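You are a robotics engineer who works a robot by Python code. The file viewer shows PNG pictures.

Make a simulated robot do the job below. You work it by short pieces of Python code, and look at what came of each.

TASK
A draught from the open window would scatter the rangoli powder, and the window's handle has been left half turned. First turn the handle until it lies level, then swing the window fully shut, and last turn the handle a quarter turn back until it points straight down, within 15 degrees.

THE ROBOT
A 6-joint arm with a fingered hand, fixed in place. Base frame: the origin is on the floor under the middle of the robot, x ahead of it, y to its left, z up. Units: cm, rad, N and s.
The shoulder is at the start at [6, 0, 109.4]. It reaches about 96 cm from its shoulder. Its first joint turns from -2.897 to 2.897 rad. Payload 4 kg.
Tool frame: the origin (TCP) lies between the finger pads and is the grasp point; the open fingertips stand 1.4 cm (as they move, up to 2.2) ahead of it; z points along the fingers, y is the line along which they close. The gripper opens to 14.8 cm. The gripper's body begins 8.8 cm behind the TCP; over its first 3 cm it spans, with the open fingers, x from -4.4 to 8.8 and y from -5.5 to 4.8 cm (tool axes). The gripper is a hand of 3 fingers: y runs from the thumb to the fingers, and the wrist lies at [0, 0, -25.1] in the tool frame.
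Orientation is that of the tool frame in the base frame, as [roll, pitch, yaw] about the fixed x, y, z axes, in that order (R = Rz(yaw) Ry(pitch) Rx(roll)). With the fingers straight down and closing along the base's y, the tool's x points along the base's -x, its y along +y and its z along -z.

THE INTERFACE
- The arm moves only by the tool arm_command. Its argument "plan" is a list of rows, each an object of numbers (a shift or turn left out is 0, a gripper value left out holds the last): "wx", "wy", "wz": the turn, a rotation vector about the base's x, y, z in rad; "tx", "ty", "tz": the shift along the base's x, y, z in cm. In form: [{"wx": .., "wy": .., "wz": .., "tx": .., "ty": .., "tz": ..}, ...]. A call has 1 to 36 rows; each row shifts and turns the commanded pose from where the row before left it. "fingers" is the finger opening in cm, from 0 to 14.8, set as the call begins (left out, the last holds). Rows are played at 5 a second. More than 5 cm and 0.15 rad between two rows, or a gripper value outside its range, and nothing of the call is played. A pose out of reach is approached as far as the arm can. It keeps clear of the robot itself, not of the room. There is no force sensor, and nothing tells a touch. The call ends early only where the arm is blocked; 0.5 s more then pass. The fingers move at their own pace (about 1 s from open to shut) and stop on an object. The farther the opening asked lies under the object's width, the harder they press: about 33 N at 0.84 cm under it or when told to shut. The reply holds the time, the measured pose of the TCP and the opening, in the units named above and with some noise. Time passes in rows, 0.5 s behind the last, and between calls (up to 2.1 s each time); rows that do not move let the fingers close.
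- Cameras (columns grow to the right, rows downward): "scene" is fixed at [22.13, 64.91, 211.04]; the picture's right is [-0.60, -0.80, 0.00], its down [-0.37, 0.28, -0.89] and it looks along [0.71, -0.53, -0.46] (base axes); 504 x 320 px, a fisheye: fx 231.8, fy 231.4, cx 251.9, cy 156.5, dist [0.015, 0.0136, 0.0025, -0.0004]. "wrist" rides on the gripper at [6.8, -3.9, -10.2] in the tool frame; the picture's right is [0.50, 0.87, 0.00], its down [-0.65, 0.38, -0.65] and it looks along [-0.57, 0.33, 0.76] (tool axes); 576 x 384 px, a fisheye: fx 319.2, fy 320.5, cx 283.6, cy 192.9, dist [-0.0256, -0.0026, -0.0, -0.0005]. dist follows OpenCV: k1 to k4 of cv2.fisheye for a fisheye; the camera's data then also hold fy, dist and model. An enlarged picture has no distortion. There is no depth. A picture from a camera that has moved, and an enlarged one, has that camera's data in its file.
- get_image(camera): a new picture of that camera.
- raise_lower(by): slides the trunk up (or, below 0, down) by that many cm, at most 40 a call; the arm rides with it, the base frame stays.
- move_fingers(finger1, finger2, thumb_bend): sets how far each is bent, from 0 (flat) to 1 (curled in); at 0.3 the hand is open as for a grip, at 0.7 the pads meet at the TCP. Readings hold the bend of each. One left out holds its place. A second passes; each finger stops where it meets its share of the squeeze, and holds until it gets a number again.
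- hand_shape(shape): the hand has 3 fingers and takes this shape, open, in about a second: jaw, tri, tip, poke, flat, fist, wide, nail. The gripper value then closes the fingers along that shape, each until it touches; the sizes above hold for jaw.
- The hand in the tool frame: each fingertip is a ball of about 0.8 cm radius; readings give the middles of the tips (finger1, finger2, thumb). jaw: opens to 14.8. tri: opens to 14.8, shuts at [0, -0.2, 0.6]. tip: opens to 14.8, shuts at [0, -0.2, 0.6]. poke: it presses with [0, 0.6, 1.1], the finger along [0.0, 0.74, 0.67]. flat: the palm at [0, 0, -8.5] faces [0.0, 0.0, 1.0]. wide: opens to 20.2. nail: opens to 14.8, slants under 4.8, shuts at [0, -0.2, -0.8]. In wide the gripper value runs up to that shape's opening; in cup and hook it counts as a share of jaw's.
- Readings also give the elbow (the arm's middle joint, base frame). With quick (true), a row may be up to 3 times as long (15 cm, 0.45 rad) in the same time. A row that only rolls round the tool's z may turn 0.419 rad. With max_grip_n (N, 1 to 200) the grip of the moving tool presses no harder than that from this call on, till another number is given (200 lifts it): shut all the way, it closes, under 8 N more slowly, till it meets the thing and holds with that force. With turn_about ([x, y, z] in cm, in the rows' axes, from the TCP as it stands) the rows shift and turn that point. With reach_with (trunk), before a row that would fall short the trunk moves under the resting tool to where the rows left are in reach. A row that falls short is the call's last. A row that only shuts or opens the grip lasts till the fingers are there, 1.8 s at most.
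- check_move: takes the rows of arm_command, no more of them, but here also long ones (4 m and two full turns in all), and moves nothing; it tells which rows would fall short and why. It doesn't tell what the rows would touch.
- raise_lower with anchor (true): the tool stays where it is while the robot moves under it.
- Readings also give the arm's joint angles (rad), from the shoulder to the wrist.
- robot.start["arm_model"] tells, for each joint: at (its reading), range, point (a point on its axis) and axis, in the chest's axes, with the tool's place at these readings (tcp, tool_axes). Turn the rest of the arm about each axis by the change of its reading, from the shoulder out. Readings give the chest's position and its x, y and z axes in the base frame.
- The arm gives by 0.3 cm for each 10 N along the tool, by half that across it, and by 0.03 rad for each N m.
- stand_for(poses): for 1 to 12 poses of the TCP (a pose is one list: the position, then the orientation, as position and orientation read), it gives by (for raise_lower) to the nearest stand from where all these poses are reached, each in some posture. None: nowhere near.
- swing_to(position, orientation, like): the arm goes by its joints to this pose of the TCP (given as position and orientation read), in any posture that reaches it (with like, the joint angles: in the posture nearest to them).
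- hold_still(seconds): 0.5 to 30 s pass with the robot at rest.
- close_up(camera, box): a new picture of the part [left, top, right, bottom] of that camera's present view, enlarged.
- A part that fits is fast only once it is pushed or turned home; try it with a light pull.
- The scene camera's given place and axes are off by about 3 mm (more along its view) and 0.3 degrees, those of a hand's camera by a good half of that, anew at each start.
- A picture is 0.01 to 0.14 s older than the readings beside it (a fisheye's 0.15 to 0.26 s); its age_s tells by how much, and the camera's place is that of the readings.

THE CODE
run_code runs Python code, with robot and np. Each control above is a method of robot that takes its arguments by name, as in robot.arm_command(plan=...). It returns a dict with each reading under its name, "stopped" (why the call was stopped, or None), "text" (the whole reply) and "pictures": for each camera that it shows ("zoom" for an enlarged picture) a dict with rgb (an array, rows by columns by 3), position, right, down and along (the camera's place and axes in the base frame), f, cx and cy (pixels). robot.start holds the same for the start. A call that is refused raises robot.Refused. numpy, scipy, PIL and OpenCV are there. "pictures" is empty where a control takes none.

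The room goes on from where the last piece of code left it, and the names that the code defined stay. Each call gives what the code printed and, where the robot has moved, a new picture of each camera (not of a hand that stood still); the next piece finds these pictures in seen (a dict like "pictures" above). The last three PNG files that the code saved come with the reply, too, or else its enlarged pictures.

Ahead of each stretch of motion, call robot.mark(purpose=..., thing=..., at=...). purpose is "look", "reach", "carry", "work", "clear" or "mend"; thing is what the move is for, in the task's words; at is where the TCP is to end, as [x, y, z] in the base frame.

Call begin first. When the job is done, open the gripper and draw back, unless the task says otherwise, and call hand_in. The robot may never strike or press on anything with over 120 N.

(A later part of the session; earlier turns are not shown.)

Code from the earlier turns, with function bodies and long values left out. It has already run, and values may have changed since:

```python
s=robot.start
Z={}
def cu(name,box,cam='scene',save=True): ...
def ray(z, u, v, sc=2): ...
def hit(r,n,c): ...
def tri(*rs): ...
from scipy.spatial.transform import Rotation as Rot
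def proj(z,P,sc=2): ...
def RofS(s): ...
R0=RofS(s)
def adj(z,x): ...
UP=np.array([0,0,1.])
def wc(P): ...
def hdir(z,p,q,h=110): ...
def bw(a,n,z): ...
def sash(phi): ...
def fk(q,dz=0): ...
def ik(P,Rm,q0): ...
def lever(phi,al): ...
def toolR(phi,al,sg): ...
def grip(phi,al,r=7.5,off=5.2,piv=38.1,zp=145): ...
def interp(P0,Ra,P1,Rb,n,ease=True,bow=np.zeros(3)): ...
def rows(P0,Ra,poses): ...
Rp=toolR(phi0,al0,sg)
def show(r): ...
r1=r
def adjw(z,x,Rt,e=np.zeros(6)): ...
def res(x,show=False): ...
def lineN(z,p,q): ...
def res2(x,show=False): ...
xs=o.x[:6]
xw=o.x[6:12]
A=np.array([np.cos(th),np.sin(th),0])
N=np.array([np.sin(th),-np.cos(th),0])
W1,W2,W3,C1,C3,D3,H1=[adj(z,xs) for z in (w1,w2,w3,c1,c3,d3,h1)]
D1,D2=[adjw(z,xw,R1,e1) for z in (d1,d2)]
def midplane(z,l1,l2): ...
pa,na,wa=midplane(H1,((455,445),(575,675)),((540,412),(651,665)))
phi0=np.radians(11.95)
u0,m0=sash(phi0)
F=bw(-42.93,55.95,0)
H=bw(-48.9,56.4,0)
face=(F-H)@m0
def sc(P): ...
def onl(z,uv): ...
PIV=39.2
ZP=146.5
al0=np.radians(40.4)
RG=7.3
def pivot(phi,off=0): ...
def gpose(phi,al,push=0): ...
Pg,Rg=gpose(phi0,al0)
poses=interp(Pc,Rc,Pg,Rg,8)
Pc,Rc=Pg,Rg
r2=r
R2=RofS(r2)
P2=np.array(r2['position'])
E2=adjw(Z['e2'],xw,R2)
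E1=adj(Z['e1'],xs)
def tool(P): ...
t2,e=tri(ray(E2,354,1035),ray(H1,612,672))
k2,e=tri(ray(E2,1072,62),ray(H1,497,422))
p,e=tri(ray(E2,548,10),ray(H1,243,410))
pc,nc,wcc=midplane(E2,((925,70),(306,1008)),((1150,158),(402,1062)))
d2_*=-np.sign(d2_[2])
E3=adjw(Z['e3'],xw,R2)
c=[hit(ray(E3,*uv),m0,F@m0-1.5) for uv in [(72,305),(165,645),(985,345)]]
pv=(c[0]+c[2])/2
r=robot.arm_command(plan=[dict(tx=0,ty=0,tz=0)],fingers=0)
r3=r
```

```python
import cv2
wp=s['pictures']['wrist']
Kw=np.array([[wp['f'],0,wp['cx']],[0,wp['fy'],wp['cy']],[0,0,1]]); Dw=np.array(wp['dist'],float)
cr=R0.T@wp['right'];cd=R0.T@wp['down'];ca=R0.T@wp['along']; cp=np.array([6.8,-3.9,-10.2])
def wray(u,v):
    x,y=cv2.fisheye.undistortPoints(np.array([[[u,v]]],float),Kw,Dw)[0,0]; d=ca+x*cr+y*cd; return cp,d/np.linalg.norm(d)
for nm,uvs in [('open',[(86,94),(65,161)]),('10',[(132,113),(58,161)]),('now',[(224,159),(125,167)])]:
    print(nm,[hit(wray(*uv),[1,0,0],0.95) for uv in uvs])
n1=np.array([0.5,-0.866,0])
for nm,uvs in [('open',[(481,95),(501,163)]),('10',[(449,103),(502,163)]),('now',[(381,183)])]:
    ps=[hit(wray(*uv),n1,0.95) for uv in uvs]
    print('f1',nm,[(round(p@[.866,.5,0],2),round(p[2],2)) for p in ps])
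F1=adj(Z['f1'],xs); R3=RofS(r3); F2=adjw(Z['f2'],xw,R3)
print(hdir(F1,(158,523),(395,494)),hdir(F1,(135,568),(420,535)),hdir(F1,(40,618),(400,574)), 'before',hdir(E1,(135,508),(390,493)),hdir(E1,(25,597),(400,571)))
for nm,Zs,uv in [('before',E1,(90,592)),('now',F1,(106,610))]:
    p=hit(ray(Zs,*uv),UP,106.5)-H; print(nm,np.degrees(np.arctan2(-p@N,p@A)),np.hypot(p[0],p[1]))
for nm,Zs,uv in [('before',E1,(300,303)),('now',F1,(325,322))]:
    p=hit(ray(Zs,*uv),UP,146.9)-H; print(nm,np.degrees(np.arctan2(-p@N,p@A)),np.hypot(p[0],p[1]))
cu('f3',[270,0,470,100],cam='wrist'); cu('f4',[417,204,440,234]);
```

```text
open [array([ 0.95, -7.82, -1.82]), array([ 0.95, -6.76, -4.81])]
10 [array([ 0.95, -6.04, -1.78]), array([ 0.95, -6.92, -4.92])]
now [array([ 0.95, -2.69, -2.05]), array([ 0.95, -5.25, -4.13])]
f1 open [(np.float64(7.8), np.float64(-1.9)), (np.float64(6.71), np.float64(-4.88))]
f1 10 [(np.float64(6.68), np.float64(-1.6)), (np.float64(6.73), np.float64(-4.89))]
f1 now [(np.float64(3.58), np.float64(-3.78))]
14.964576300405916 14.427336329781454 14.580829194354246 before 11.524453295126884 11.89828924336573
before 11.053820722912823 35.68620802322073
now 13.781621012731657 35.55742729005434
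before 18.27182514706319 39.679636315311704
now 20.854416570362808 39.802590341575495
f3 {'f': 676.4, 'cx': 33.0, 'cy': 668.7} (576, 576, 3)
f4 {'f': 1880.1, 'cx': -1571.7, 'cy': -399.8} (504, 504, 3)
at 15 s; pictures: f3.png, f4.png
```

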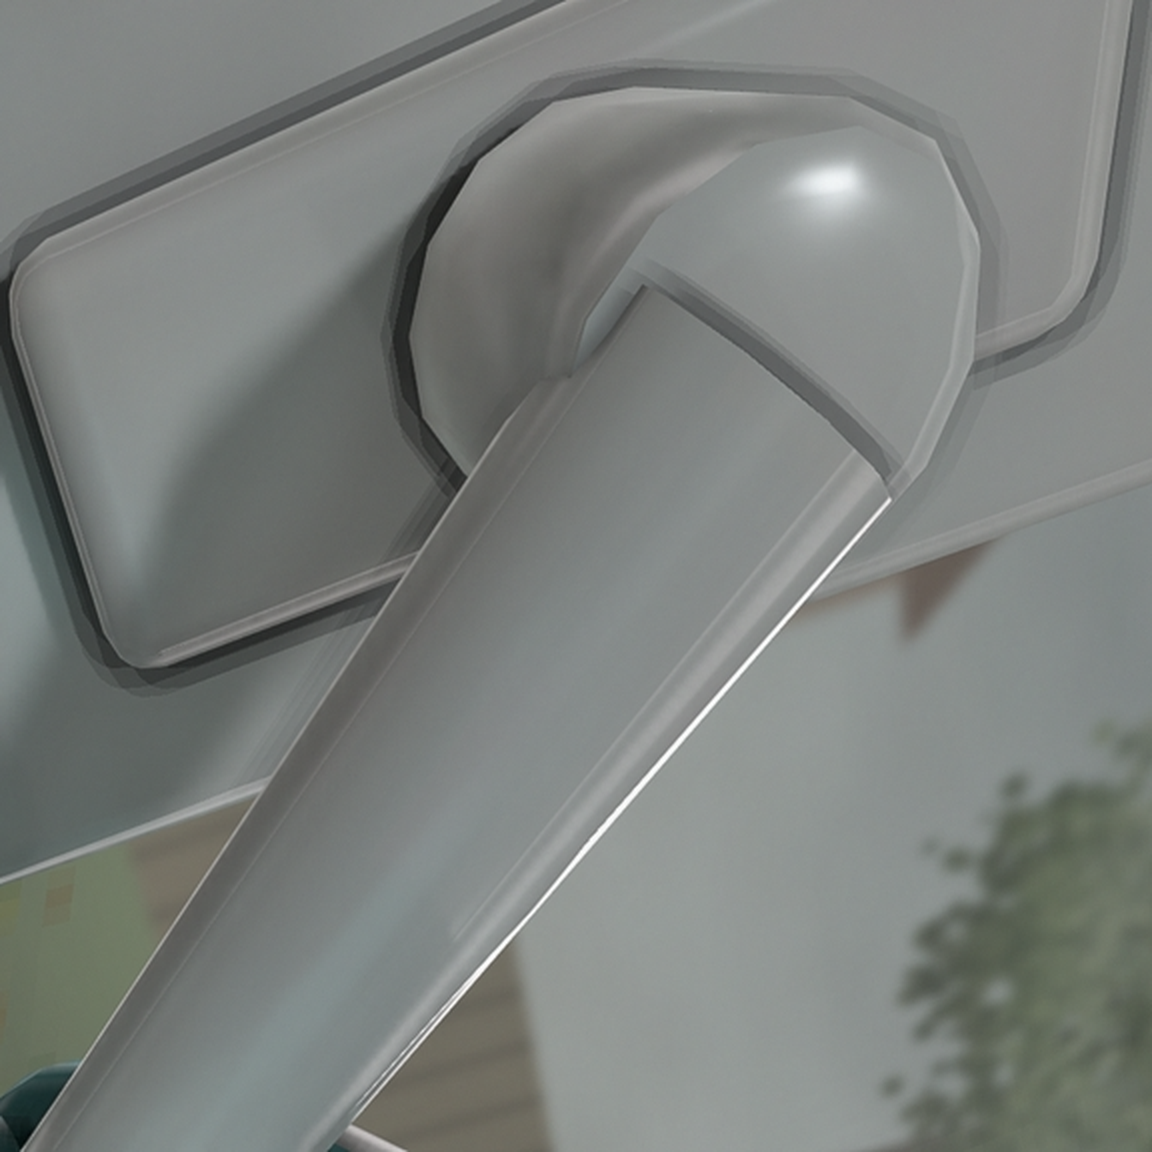

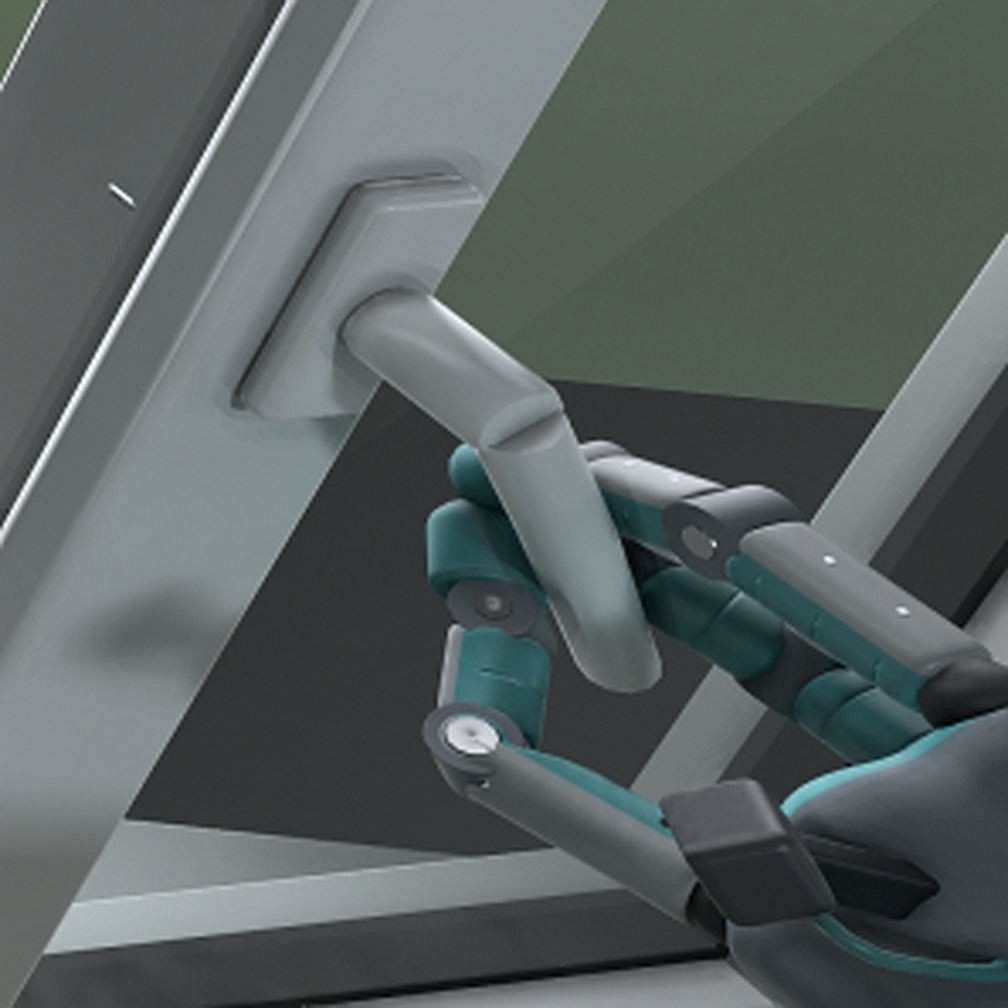

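```python
F3=adjw(Z['f3'],xw,R3); F4=adj(Z['f4'],xs); P3=np.array(r3['position'])
def tool3(P): return R3.T@(P-P3)
print('fk',fk(r2['joint angles'])[0],fk(r3['joint angles'])[0],R3.T@(fk(r3['joint angles'])[0]-fk(r2['joint angles'])[0]), 'read',R3.T@(P3-P2))
print('cam',tool3(Z['f3']['position']))
phi1=np.radians(14.6); u1,m1=sash(phi1)
def sc1(P,phi=None):
    u,m=sash(phi1 if phi is None else phi); return np.array([(P-H)@u,(P-H)@m-face,P[2]])
k3,e=tri(ray(F3,768,385),ray(F4,525,428)); print('knee',sc1(k3),tool3(k3),e)
k2,e=tri(ray(E3,700,368),ray(H1,497,422)); print('knee before',sc(k2),tool(k2),e)
t3,e=tri(ray(F2,312,1125),ray(F4,622,668)); print('tip',sc1(t3),tool3(t3),e)
print('tip before',sc(t2))
for nm,Zs,l1,l2,ph in [('before',E2,((925,70),(306,1008)),((1150,158),(402,1062)),phi0),('now',F2,((915,105),(260,1085)),((1150,268),(365,1145)),phi1)]:
    _,n,_=midplane(Zs,l1,l2); u,m=sash(ph); d=np.cross(n,m); d*=-np.sign(d[2]); print(nm,np.degrees(np.arctan2(-d@u,-d[2])))
for nm,Zs,l1,l2,ph in [('before',H1,((455,445),(575,675)),((540,412),(651,665)),phi0),('now',F4,((482,450),(585,675)),((566,418),(661,665)),phi1)]:
    _,n,_=midplane(Zs,l1,l2); u,m=sash(ph); d=np.cross(n,m); d*=-np.sign(d[2]); print(nm,np.degrees(np.arctan2(-d@u,-d[2])))
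c=[hit(ray(F3,*uv),m1,H@m1+face-1.5) for uv in [(12,262),(120,665),(1078,320)]]
print([sc1(p) for p in c]); pv3=(c[0]+c[2])/2; print('pivot',sc1(pv3),tool3(pv3))
```

```text
fk [ 20.6  -43.67 141.  ] [ 20.39 -43.94 141.3 ] [ 0.    0.46 -0.03] read [-0.19  0.53 -0.16]
cam [  6.66  -3.85 -10.25]
knee [ 39.4   -5.29 146.88] [ 7.66 -0.46 -2.32] [np.float64(0.09305579953487231), np.float64(0.09305579953488335)]
knee before [ 39.6   -5.33 146.92] [ 7.79 -0.23 -0.71] [np.float64(0.04289805578947637), np.float64(0.042898055789472304)]
tip [ 30.35  -4.19 136.65] [-5.96 -0.26 -0.81] [np.float64(0.11695199250607911), np.float64(0.11695199250608493)]
tip before [ 31.11  -4.44 137.1 ]
before 39.37477370121196
now 39.46346860304863
before 39.53630290004003
now 39.22326265558429
[array([ 40.74,  -1.5 , 143.48]), array([ 38.05,  -1.5 , 143.37]), array([ 37.91,  -1.5 , 150.41])]
pivot [ 39.33  -1.5  146.95] [ 7.77 -0.48  1.47]
at 15 s; pictures: none, as the robot has not moved
```

```python
PIV=39.45; ZP=146.93; al0=np.radians(39.4)
def centre(pl1,pl2,phi,al,r):
    # point on both mid-planes at lever radius r
    d=lever(phi,al); M=np.array([pl1[1],pl2[1],d]); b=np.array([pl1[1]@pl1[0],pl2[1]@pl2[0],d@pivot(phi)+r])
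    return np.linalg.solve(M,b)
for nm,pw,ps,ph,tl in [('D1',midplane(D1,((650,0),(217,782)),((898,0),(332,855))),midplane(H1,((455,445),(575,675)),((540,412),(651,665))),phi0,tool),
  ('E2',midplane(E2,((700,400),(380,895)),((940,420),(525,920))),midplane(H1,((487,502),(550,630)),((580,490),(632,615))),phi0,tool),
  ('F2',midplane(F2,((712,410),(400,880)),((1000,442),(585,912))),midplane(F4,((512,513),(567,637)),((598,490),(645,620))),phi1,tool3)]:
    for rr in (6,8.3,10.5):
        P=centre(pw,ps,ph,al0,rr); print(nm,rr,sc1(P,ph),tl(P))
print([proj(F4,P3+R3@np.array(t)) for t in r3['fingertips']])
```

```text
D1 6 [ 35.55  -4.58 142.37] [ 1.7  -0.11  0.04]
D1 8.3 [ 34.06  -4.51 140.62] [-0.6  -0.12  0.12]
D1 10.5 [ 32.64  -4.43 138.94] [-2.8  -0.12  0.19]
E2 6 [ 35.4   -4.29 142.49] [1.69 0.09 0.34]
E2 8.3 [ 33.85  -3.99 140.79] [-0.61  0.16  0.64]
E2 10.5 [ 32.36  -3.7  139.16] [-2.81  0.23  0.93]
F2 6 [ 34.78  -2.99 143.  ] [1.78 0.46 0.19]
F2 8.3 [ 33.17  -2.6  141.35] [-0.51  0.6   0.65]
F2 10.5 [ 31.63  -2.22 139.77] [-2.7   0.73  1.1 ]
[array([507.83, 494.3 ]), array([521.77, 513.32]), array([498.47, 538.36])]
at 15 s; pictures: none, as the robot has not moved
```

```python
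RG=8.3; OFF=5.45; YO=0.55
def gpose(phi,al,push=0):
    Rm=toolR(phi,al,-1)
    return pivot(phi,OFF-push)+lever(phi,al)*RG+Rm[:,1]*YO, Rm
print(tool3(pivot(phi1,1.5)))
Pg1,Rg1=gpose(phi1,al0); print(Pg1,Rc.T@(Pg1-Pc))
poses=[(Pc,Rc)]*2+interp(Pc,Rc,Pg1,Rg1,3)
robot.mark(purpose='mend',thing="the window's handle",at=[float(v) for v in Pg1])
r=robot.arm_command(plan=rows(Pc,Rc,poses),fingers=5.5); show(r); Pc,Rc=Pg1,Rg1; r4=r
print(r['fingertips'])
cu('g4',[417,204,440,234]); cu('g2',[160,0,420,260],cam='wrist'); cu('g3',[270,0,470,100],cam='wrist');
```

```text
[ 7.84 -0.59  1.47]
[ 18.32 -43.01 140.87] [-0.68  0.33 -2.41]
{'time': 16.6, 'position': [18.23, -42.87, 140.8], 'orientation': [1.567, -0.884, 1.04], 'width': 5.65, 'bend': [0.55, 0.55, 0.55], 'joint angles': [1.868, -0.068, 0.0, 2.014, 1.178, 1.614, -1.555], 'stopped': None}
[[3.01, 1.78, 0.6], [-3.04, 1.78, 0.66], [-0.03, -3.53, 0.57]]
g4 {'f': 1880.1, 'cx': -1571.7, 'cy': -399.8} (504, 504, 3)
g2 {'f': 565.2, 'cx': 271.2, 'cy': 437.8} (576, 576, 3)
g3 {'f': 676.4, 'cx': 33.0, 'cy': 668.7} (576, 576, 3)
at 17 s; pictures: scene, wrist, g4.png, g2.png, g3.png
```

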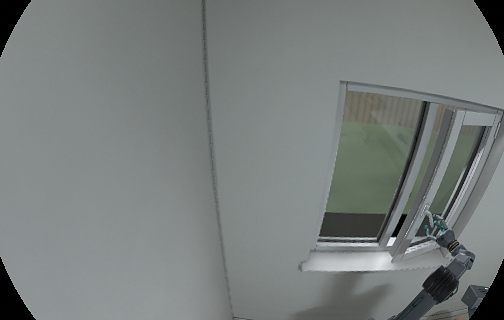

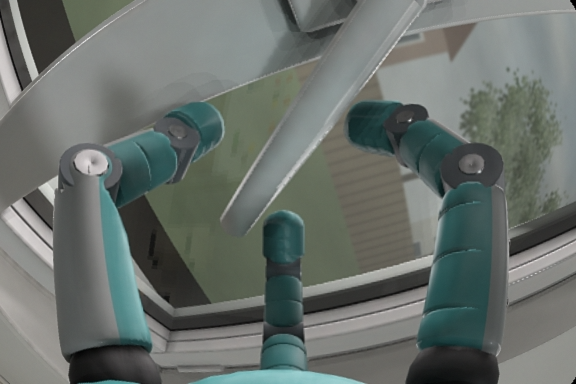

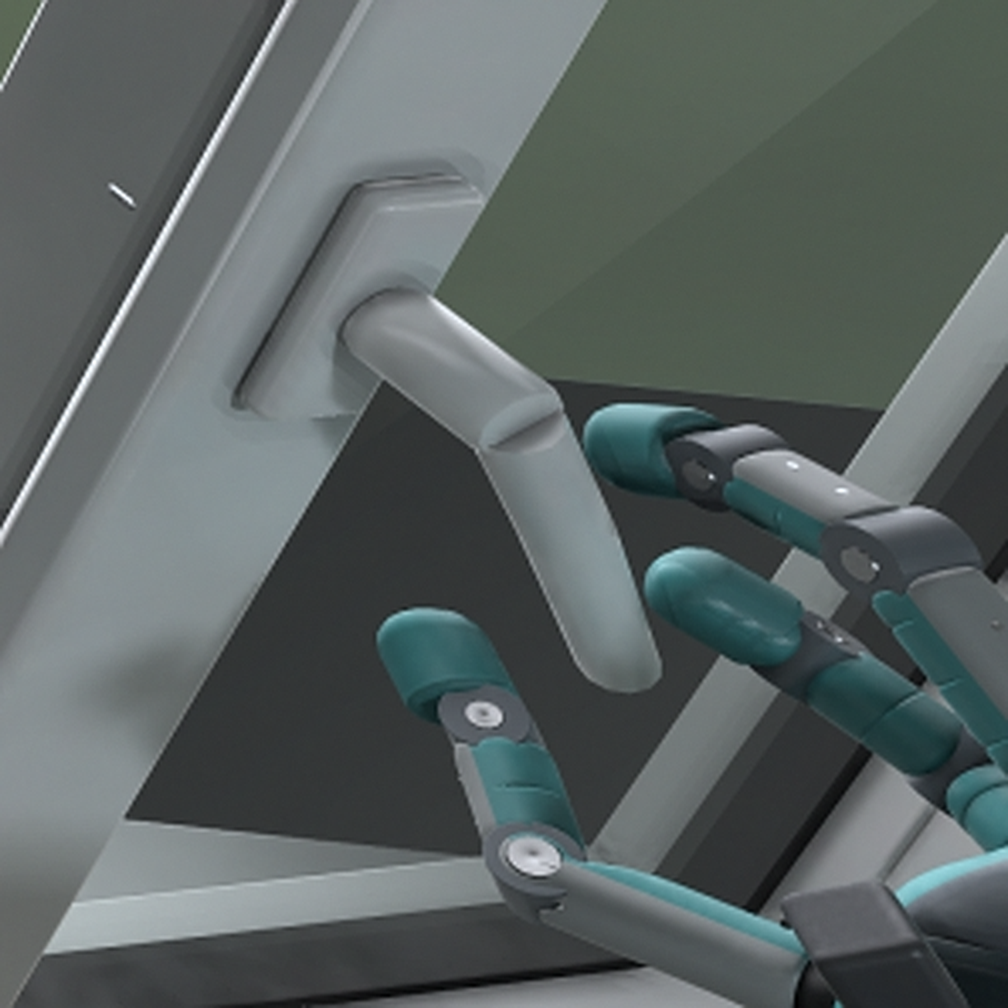

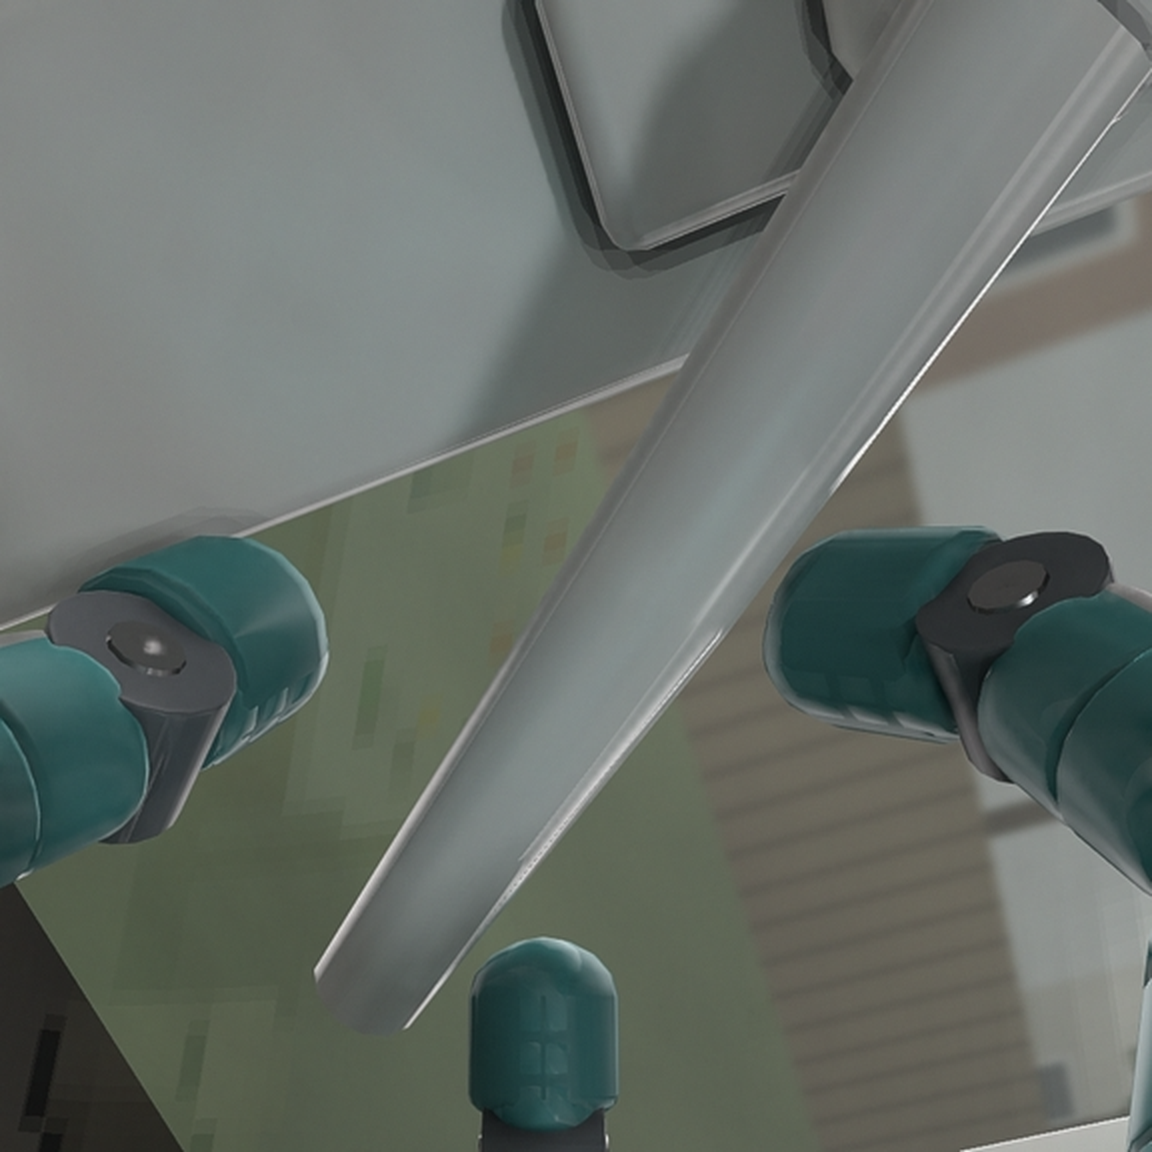

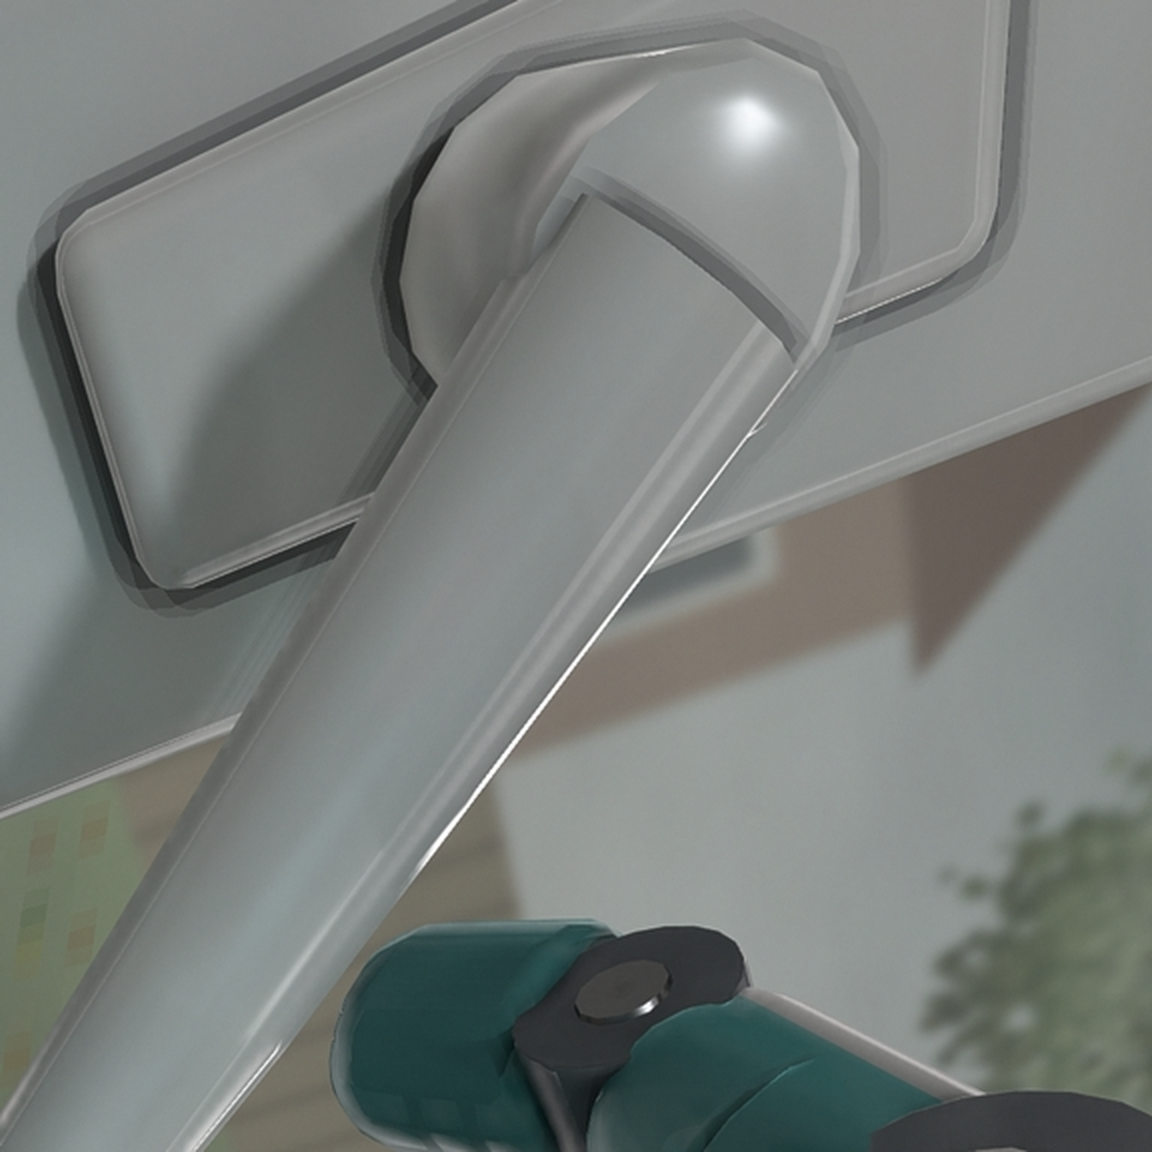

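```python
R4=RofS(r4); P4=np.array(r4['position'])
G2,G3=[adjw(Z[k],xw,R4) for k in('g2','g3')]; G4=adj(Z['g4'],xs)
tool4=lambda P:R4.T@(P-P4)
k4,e=tri(ray(G3,690,272),ray(G4,525,428)); print('knee',sc1(k4),tool4(k4),e)
c=[hit(ray(G3,*uv),m1,H@m1+face-1.5) for uv in [(60,232),(160,587),(980,262)]]
print([sc1(p) for p in c]); pv4=(c[0]+c[2])/2; print('pivot',sc1(pv4),tool4(pv4))
print([proj(G4,P4+R4@np.array(t)) for t in r4['fingertips']])
pw=midplane(G2,((690,355),(390,855)),((965,320),(525,885)))
for x in(-2,0,2):
    # y of the lever at tool z=0.65
    n=R4.T@pw[1]; p=tool4(pw[0]); print(x,(n@p-n[0]*x-n[2]*.65)/n[1])
if abs(tool4(k4)[2]-0.15)<0.4:
    robot.mark(purpose='mend',thing="the window's handle",at=[float(v) for v in Pc])
    r=robot.arm_command(plan=[dict(tx=0,ty=0,tz=0)],fingers=1.7); show(r); print(r['fingertips']); r5=r
    cu('i4',[417,204,440,234]); cu('i2',[160,0,420,260],cam='wrist');
```

```text
knee [ 39.31  -5.28 146.9 ] [ 8.19 -0.37  0.32] [np.float64(0.16608030715718422), np.float64(0.16608030715716363)]
[array([ 40.64,  -1.5 , 143.4 ]), array([ 37.86,  -1.5 , 143.36]), array([ 37.74,  -1.5 , 150.53])]
pivot [ 39.19  -1.5  146.96] [ 8.16 -0.25  4.1 ]
[array([662.54, 481.6 ]), array([710.88, 607.11]), array([467.92, 664.21])]
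-2 -0.05504878924180958
0 -0.062260289257530584
2 -0.06947178927325158
{'time': 18.2, 'position': [18.24, -42.85, 140.77], 'orientation': [1.567, -0.884, 1.039], 'width': 2.1, 'bend': [0.71, 0.71, 0.64], 'joint angles': [1.868, -0.068, 0.0, 2.016, 1.18, 1.614, -1.557], 'stopped': None}
[[0.6, 0.82, 0.09], [-0.51, 0.73, 0.05], [0.02, -1.85, 0.55]]
i4 {'f': 1880.1, 'cx': -1571.7, 'cy': -399.8} (504, 504, 3)
i2 {'f': 565.2, 'cx': 271.2, 'cy': 437.8} (576, 576, 3)
at 18 s; pictures: scene, wrist, i4.png, i2.png
```

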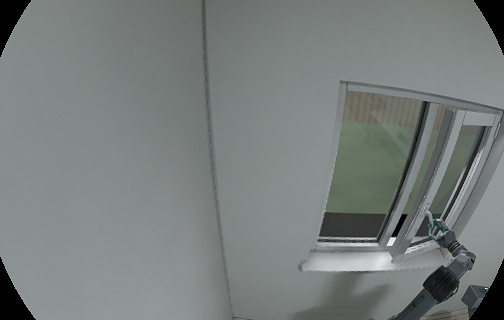

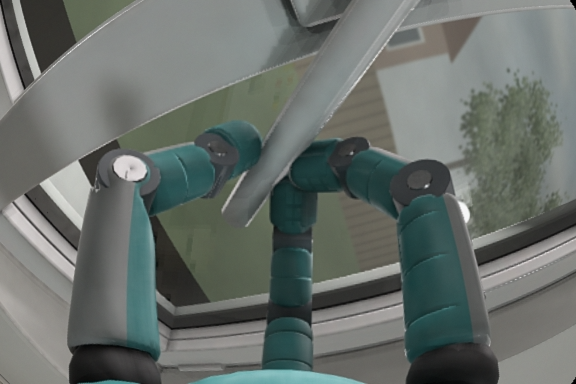

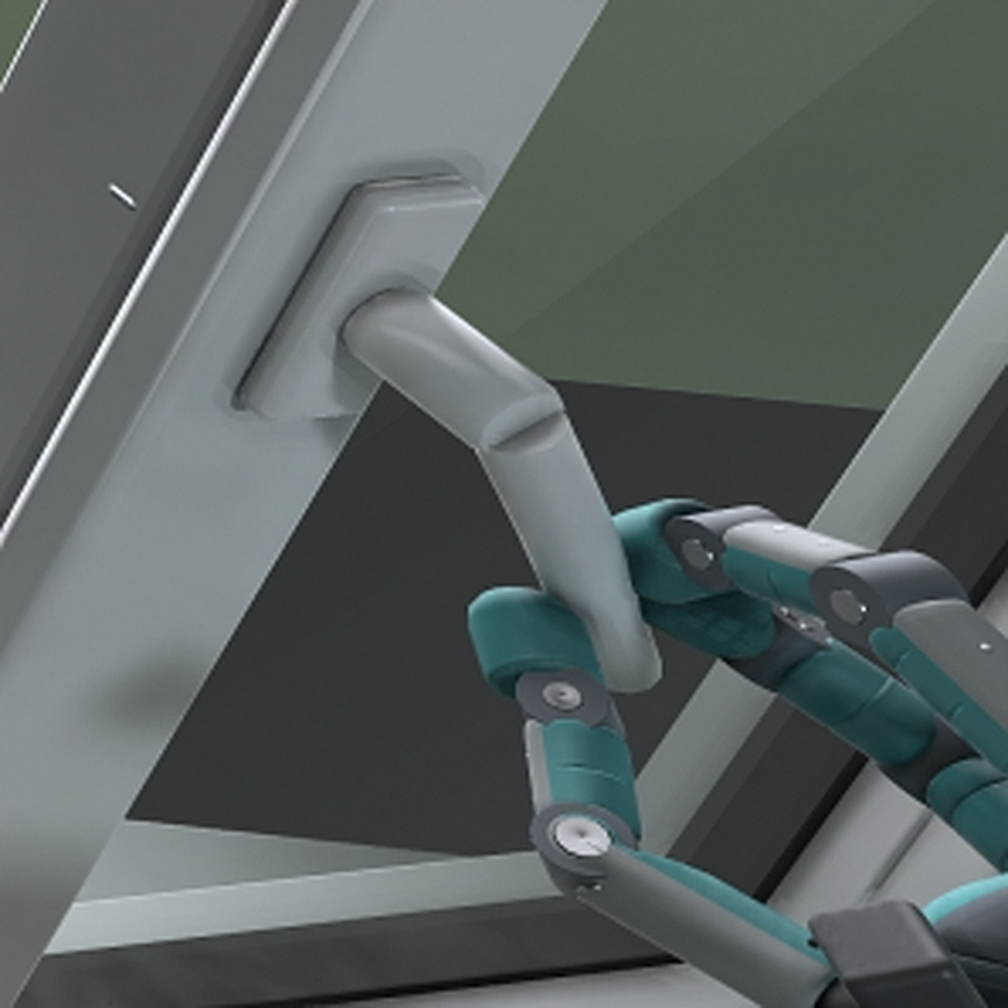

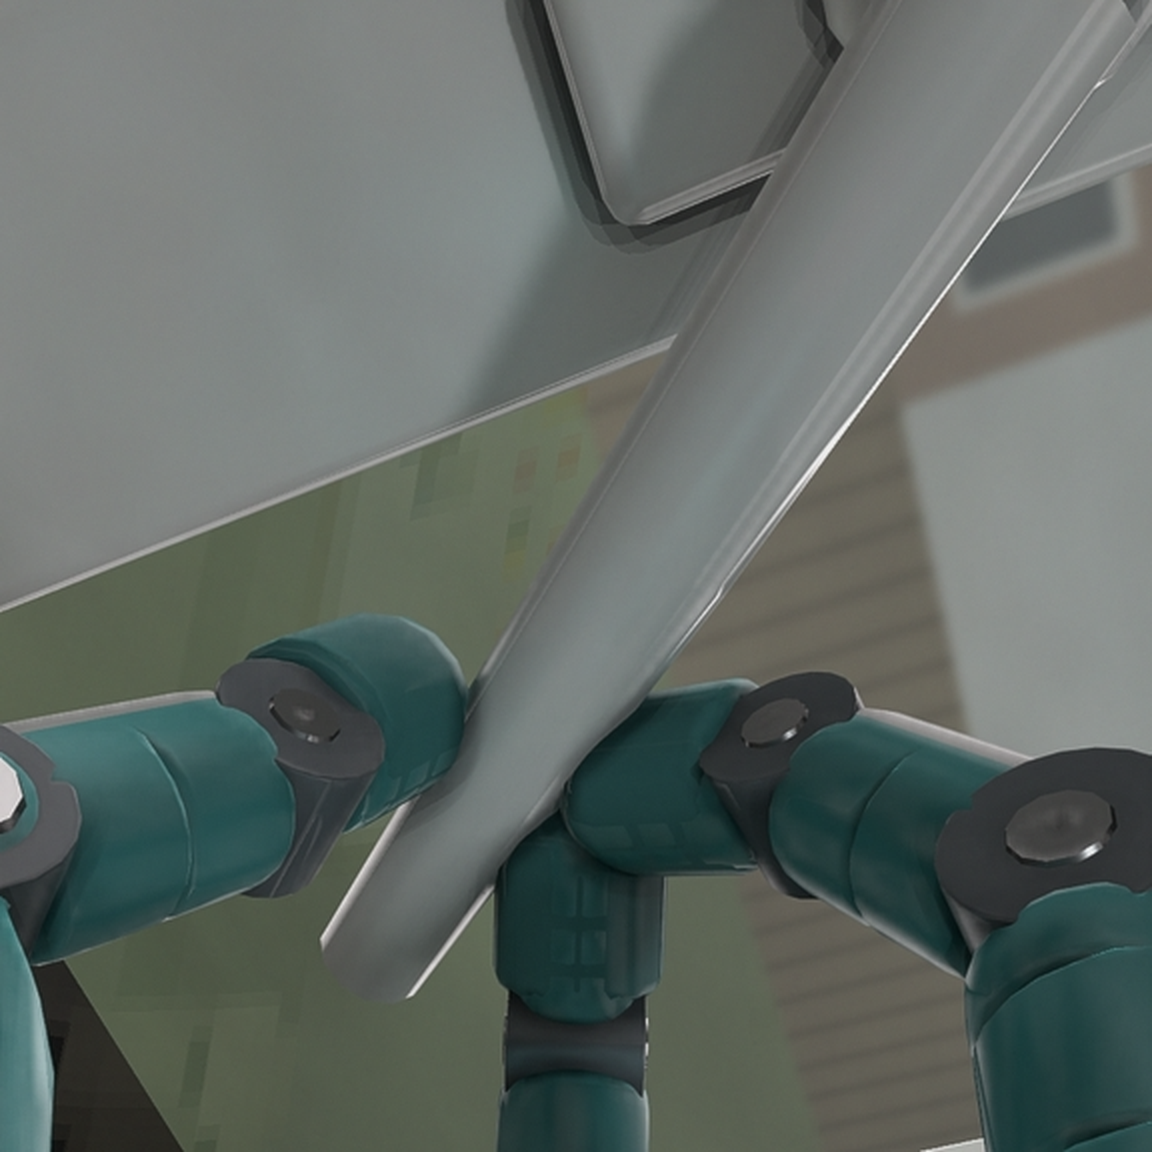

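```python
def ease(n): 
    t=np.arange(1,n+1)/n; return 0.5*t+0.5*(3*t*t-2*t**3)
al1=np.radians(91)
poses=[gpose(phi1,al0+(al1-al0)*t) for t in ease(13)]
robot.mark(purpose='work',thing="the window's handle",at=[float(v) for v in poses[-1][0]])
r=robot.arm_command(plan=rows(Pc,Rc,poses)); show(r); Pc,Rc=poses[-1]; r6=r
print(Pc,r['fingertips'],Rc.T@(np.array(r['position'])-Pc),np.degrees(Rc.T@Rot.from_matrix(RofS(r)@Rc.T).as_rotvec()))
cu('j4',[417,200,447,234]); cu('j2',[160,0,420,260],cam='wrist'); cu('j3',[270,0,470,100],cam='wrist');
```

```text
{'time': 21.3, 'position': [17.1, -44.81, 146.5], 'orientation': [1.596, -0.002, 1.046], 'width': 2.25, 'bend': [0.74, 0.74, 0.61], 'joint angles': [1.888, -0.03, 0.0, 1.772, 1.096, 1.63, -2.224], 'stopped': None}
[ 17.   -45.25 147.62] [[0.55, -0.18, -0.21], [-0.53, -0.28, -0.16], [-0.02, -3.0, 0.87]] [ 0.45 -1.12 -0.14] [1.44 0.42 1.11]
j4 {'f': 1807.1, 'cx': -1557.2, 'cy': -363.7} (504, 504, 3)
j2 {'f': 565.2, 'cx': 271.2, 'cy': 437.8} (576, 576, 3)
j3 {'f': 676.4, 'cx': 33.0, 'cy': 668.7} (576, 576, 3)
at 21 s; pictures: scene, wrist, j4.png, j2.png, j3.png
```

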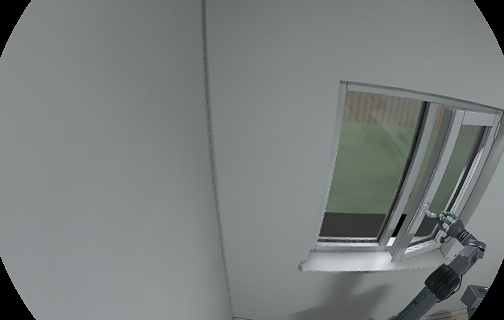

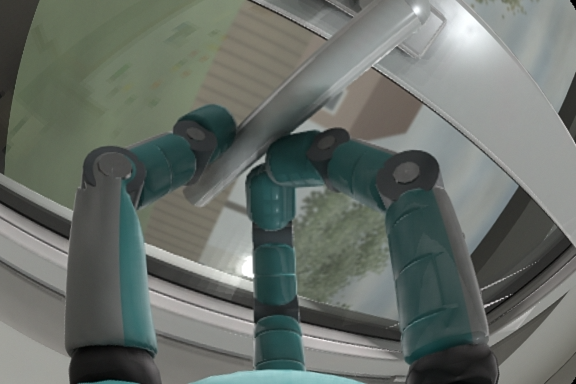

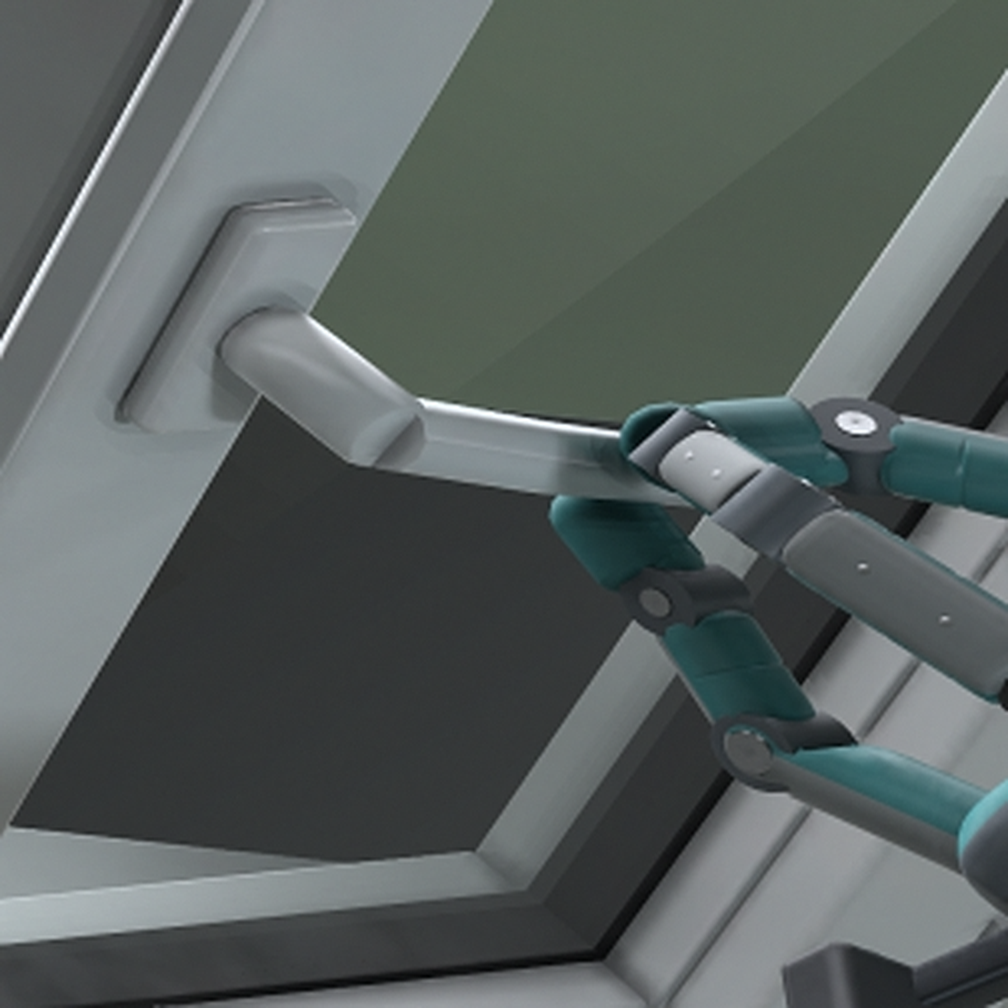

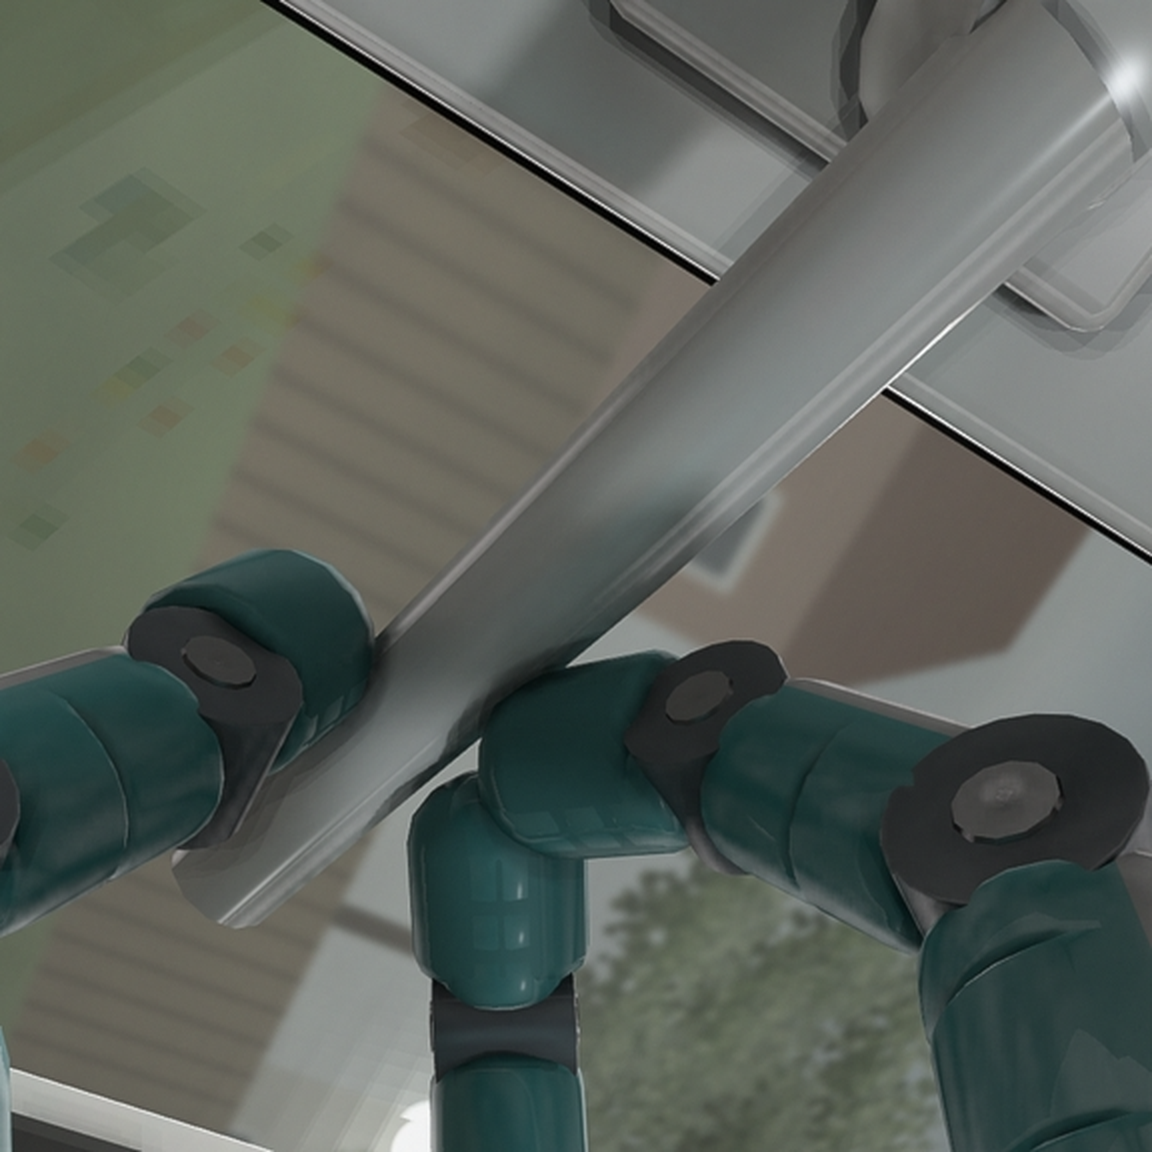

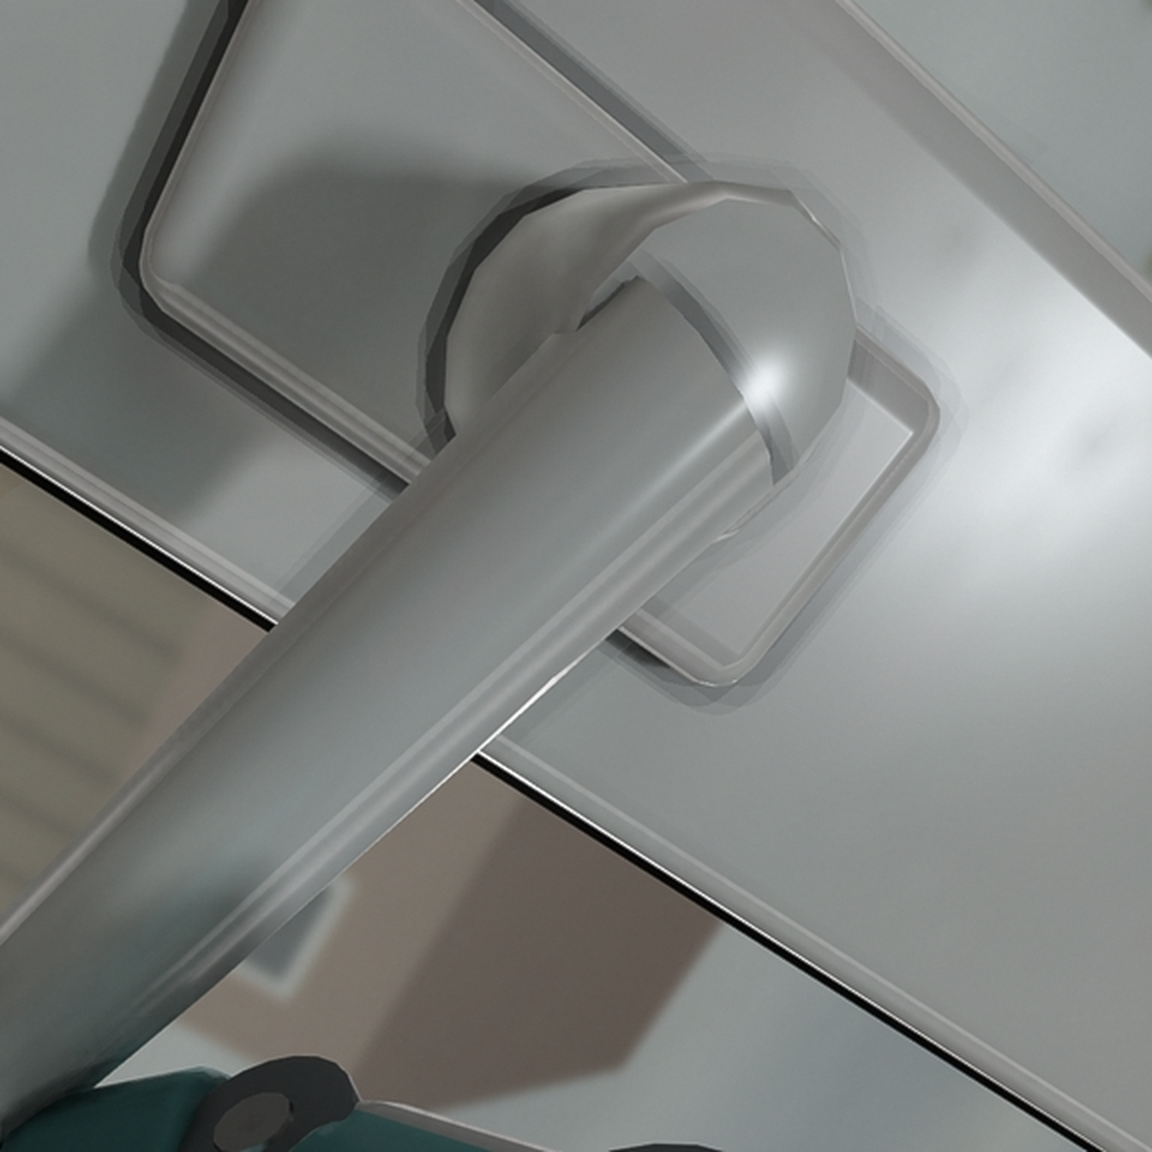

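```python
def lever_angle(Zs,l1,l2,ph):
    _,n,_=midplane(Zs,l1,l2); u,m=sash(ph); d=np.cross(n,m)
    if d@(-u-UP)<0: d=-d
    return np.degrees(np.arctan2(-d@u,-d[2]))
R6=RofS(r6); P6=np.array(r6['position']); J2,J3=[adjw(Z[k],xw,R6) for k in('j2','j3')]; J4=adj(Z['j4'],xs)
print(lever_angle(J2,((870,125),(380,640)),((1000,287),(570,660)),phi1), lever_angle(J2,((870,125),(175,852)),((1000,287),(250,925)),phi1), lever_angle(J4,((425,398),(620,430)),((380,467),(620,498)),phi1))
k,e=tri(ray(J3,722,365),ray(J4,400,440)); print('knee',sc1(k),R6.T@(k-P6),e)
t=hit(ray(J2,205,892),m1,H@m1+face-4.8); print('tip',sc1(t),R6.T@(t-P6)); d=t-pivot(phi1); print(np.degrees(np.arctan2(-d@u1,-d[2])))
c=[hit(ray(J3,*uv),m1,H@m1+face-1.5) for uv in [(145,280),(722,680),(930,415)]]
print([sc1(p) for p in c])
print(hdir(J4,(160,1005),(600,958)))
print([sc1(P6+R6@np.array(t)) for t in r6['fingertips']])
```

```text
75.65124406744957 75.22728086083367 74.64502177527282
knee [ 39.72  -5.03 146.98] [8.13 0.48 0.6 ] [np.float64(0.08880201644897513), np.float64(0.08880201644897104)]
tip [ 27.7   -4.8  143.74] [-3.9  -2.73  0.83]
74.82657174211622
[array([ 38.22,  -1.5 , 143.53]), array([ 38.41,  -1.5 , 150.11]), array([ 40.87,  -1.5 , 150.03])]
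14.159072841161786
[array([ 32.14,  -5.81, 146.33]), array([ 31.06,  -5.75, 146.22]), array([ 31.58,  -4.79, 143.48])]
at 21 s; pictures: none, as the robot has not moved
```

```python
al2=np.radians(106)
poses=[gpose(phi1,al1+(al2-al1)*t) for t in ease(5)]
robot.mark(purpose='work',thing="the window's handle",at=[float(v) for v in poses[-1][0]])
r=robot.arm_command(plan=rows(Pc,Rc,poses)); show(r); Pc,Rc=poses[-1]; r7=r
def dev(r): print('tips',r['fingertips'],'dev',Rc.T@(np.array(r['position'])-Pc),np.degrees(Rc.T@Rot.from_matrix(RofS(r)@Rc.T).as_rotvec()))
dev(r)
cu('k4',[417,200,447,234]); cu('k2',[160,0,420,260],cam='wrist'); cu('k3',[270,0,470,100],cam='wrist');
```

```text
{'time': 22.7, 'position': [17.3, -44.69, 148.53], 'orientation': [1.594, 0.25, 1.047], 'width': 2.25, 'bend': [0.74, 0.74, 0.61], 'joint angles': [1.887, -0.04, 0.0, 1.719, 1.087, 1.62, -2.41], 'stopped': None}
tips [[0.55, -0.18, -0.21], [-0.53, -0.28, -0.16], [-0.02, -3.0, 0.87]] dev [ 0.5  -1.12 -0.03] [1.21 0.46 1.67]
k4 {'f': 1807.1, 'cx': -1557.2, 'cy': -363.7} (504, 504, 3)
k2 {'f': 565.2, 'cx': 271.2, 'cy': 437.8} (576, 576, 3)
k3 {'f': 676.4, 'cx': 33.0, 'cy': 668.7} (576, 576, 3)
at 23 s; pictures: scene, wrist, k4.png, k2.png, k3.png
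```

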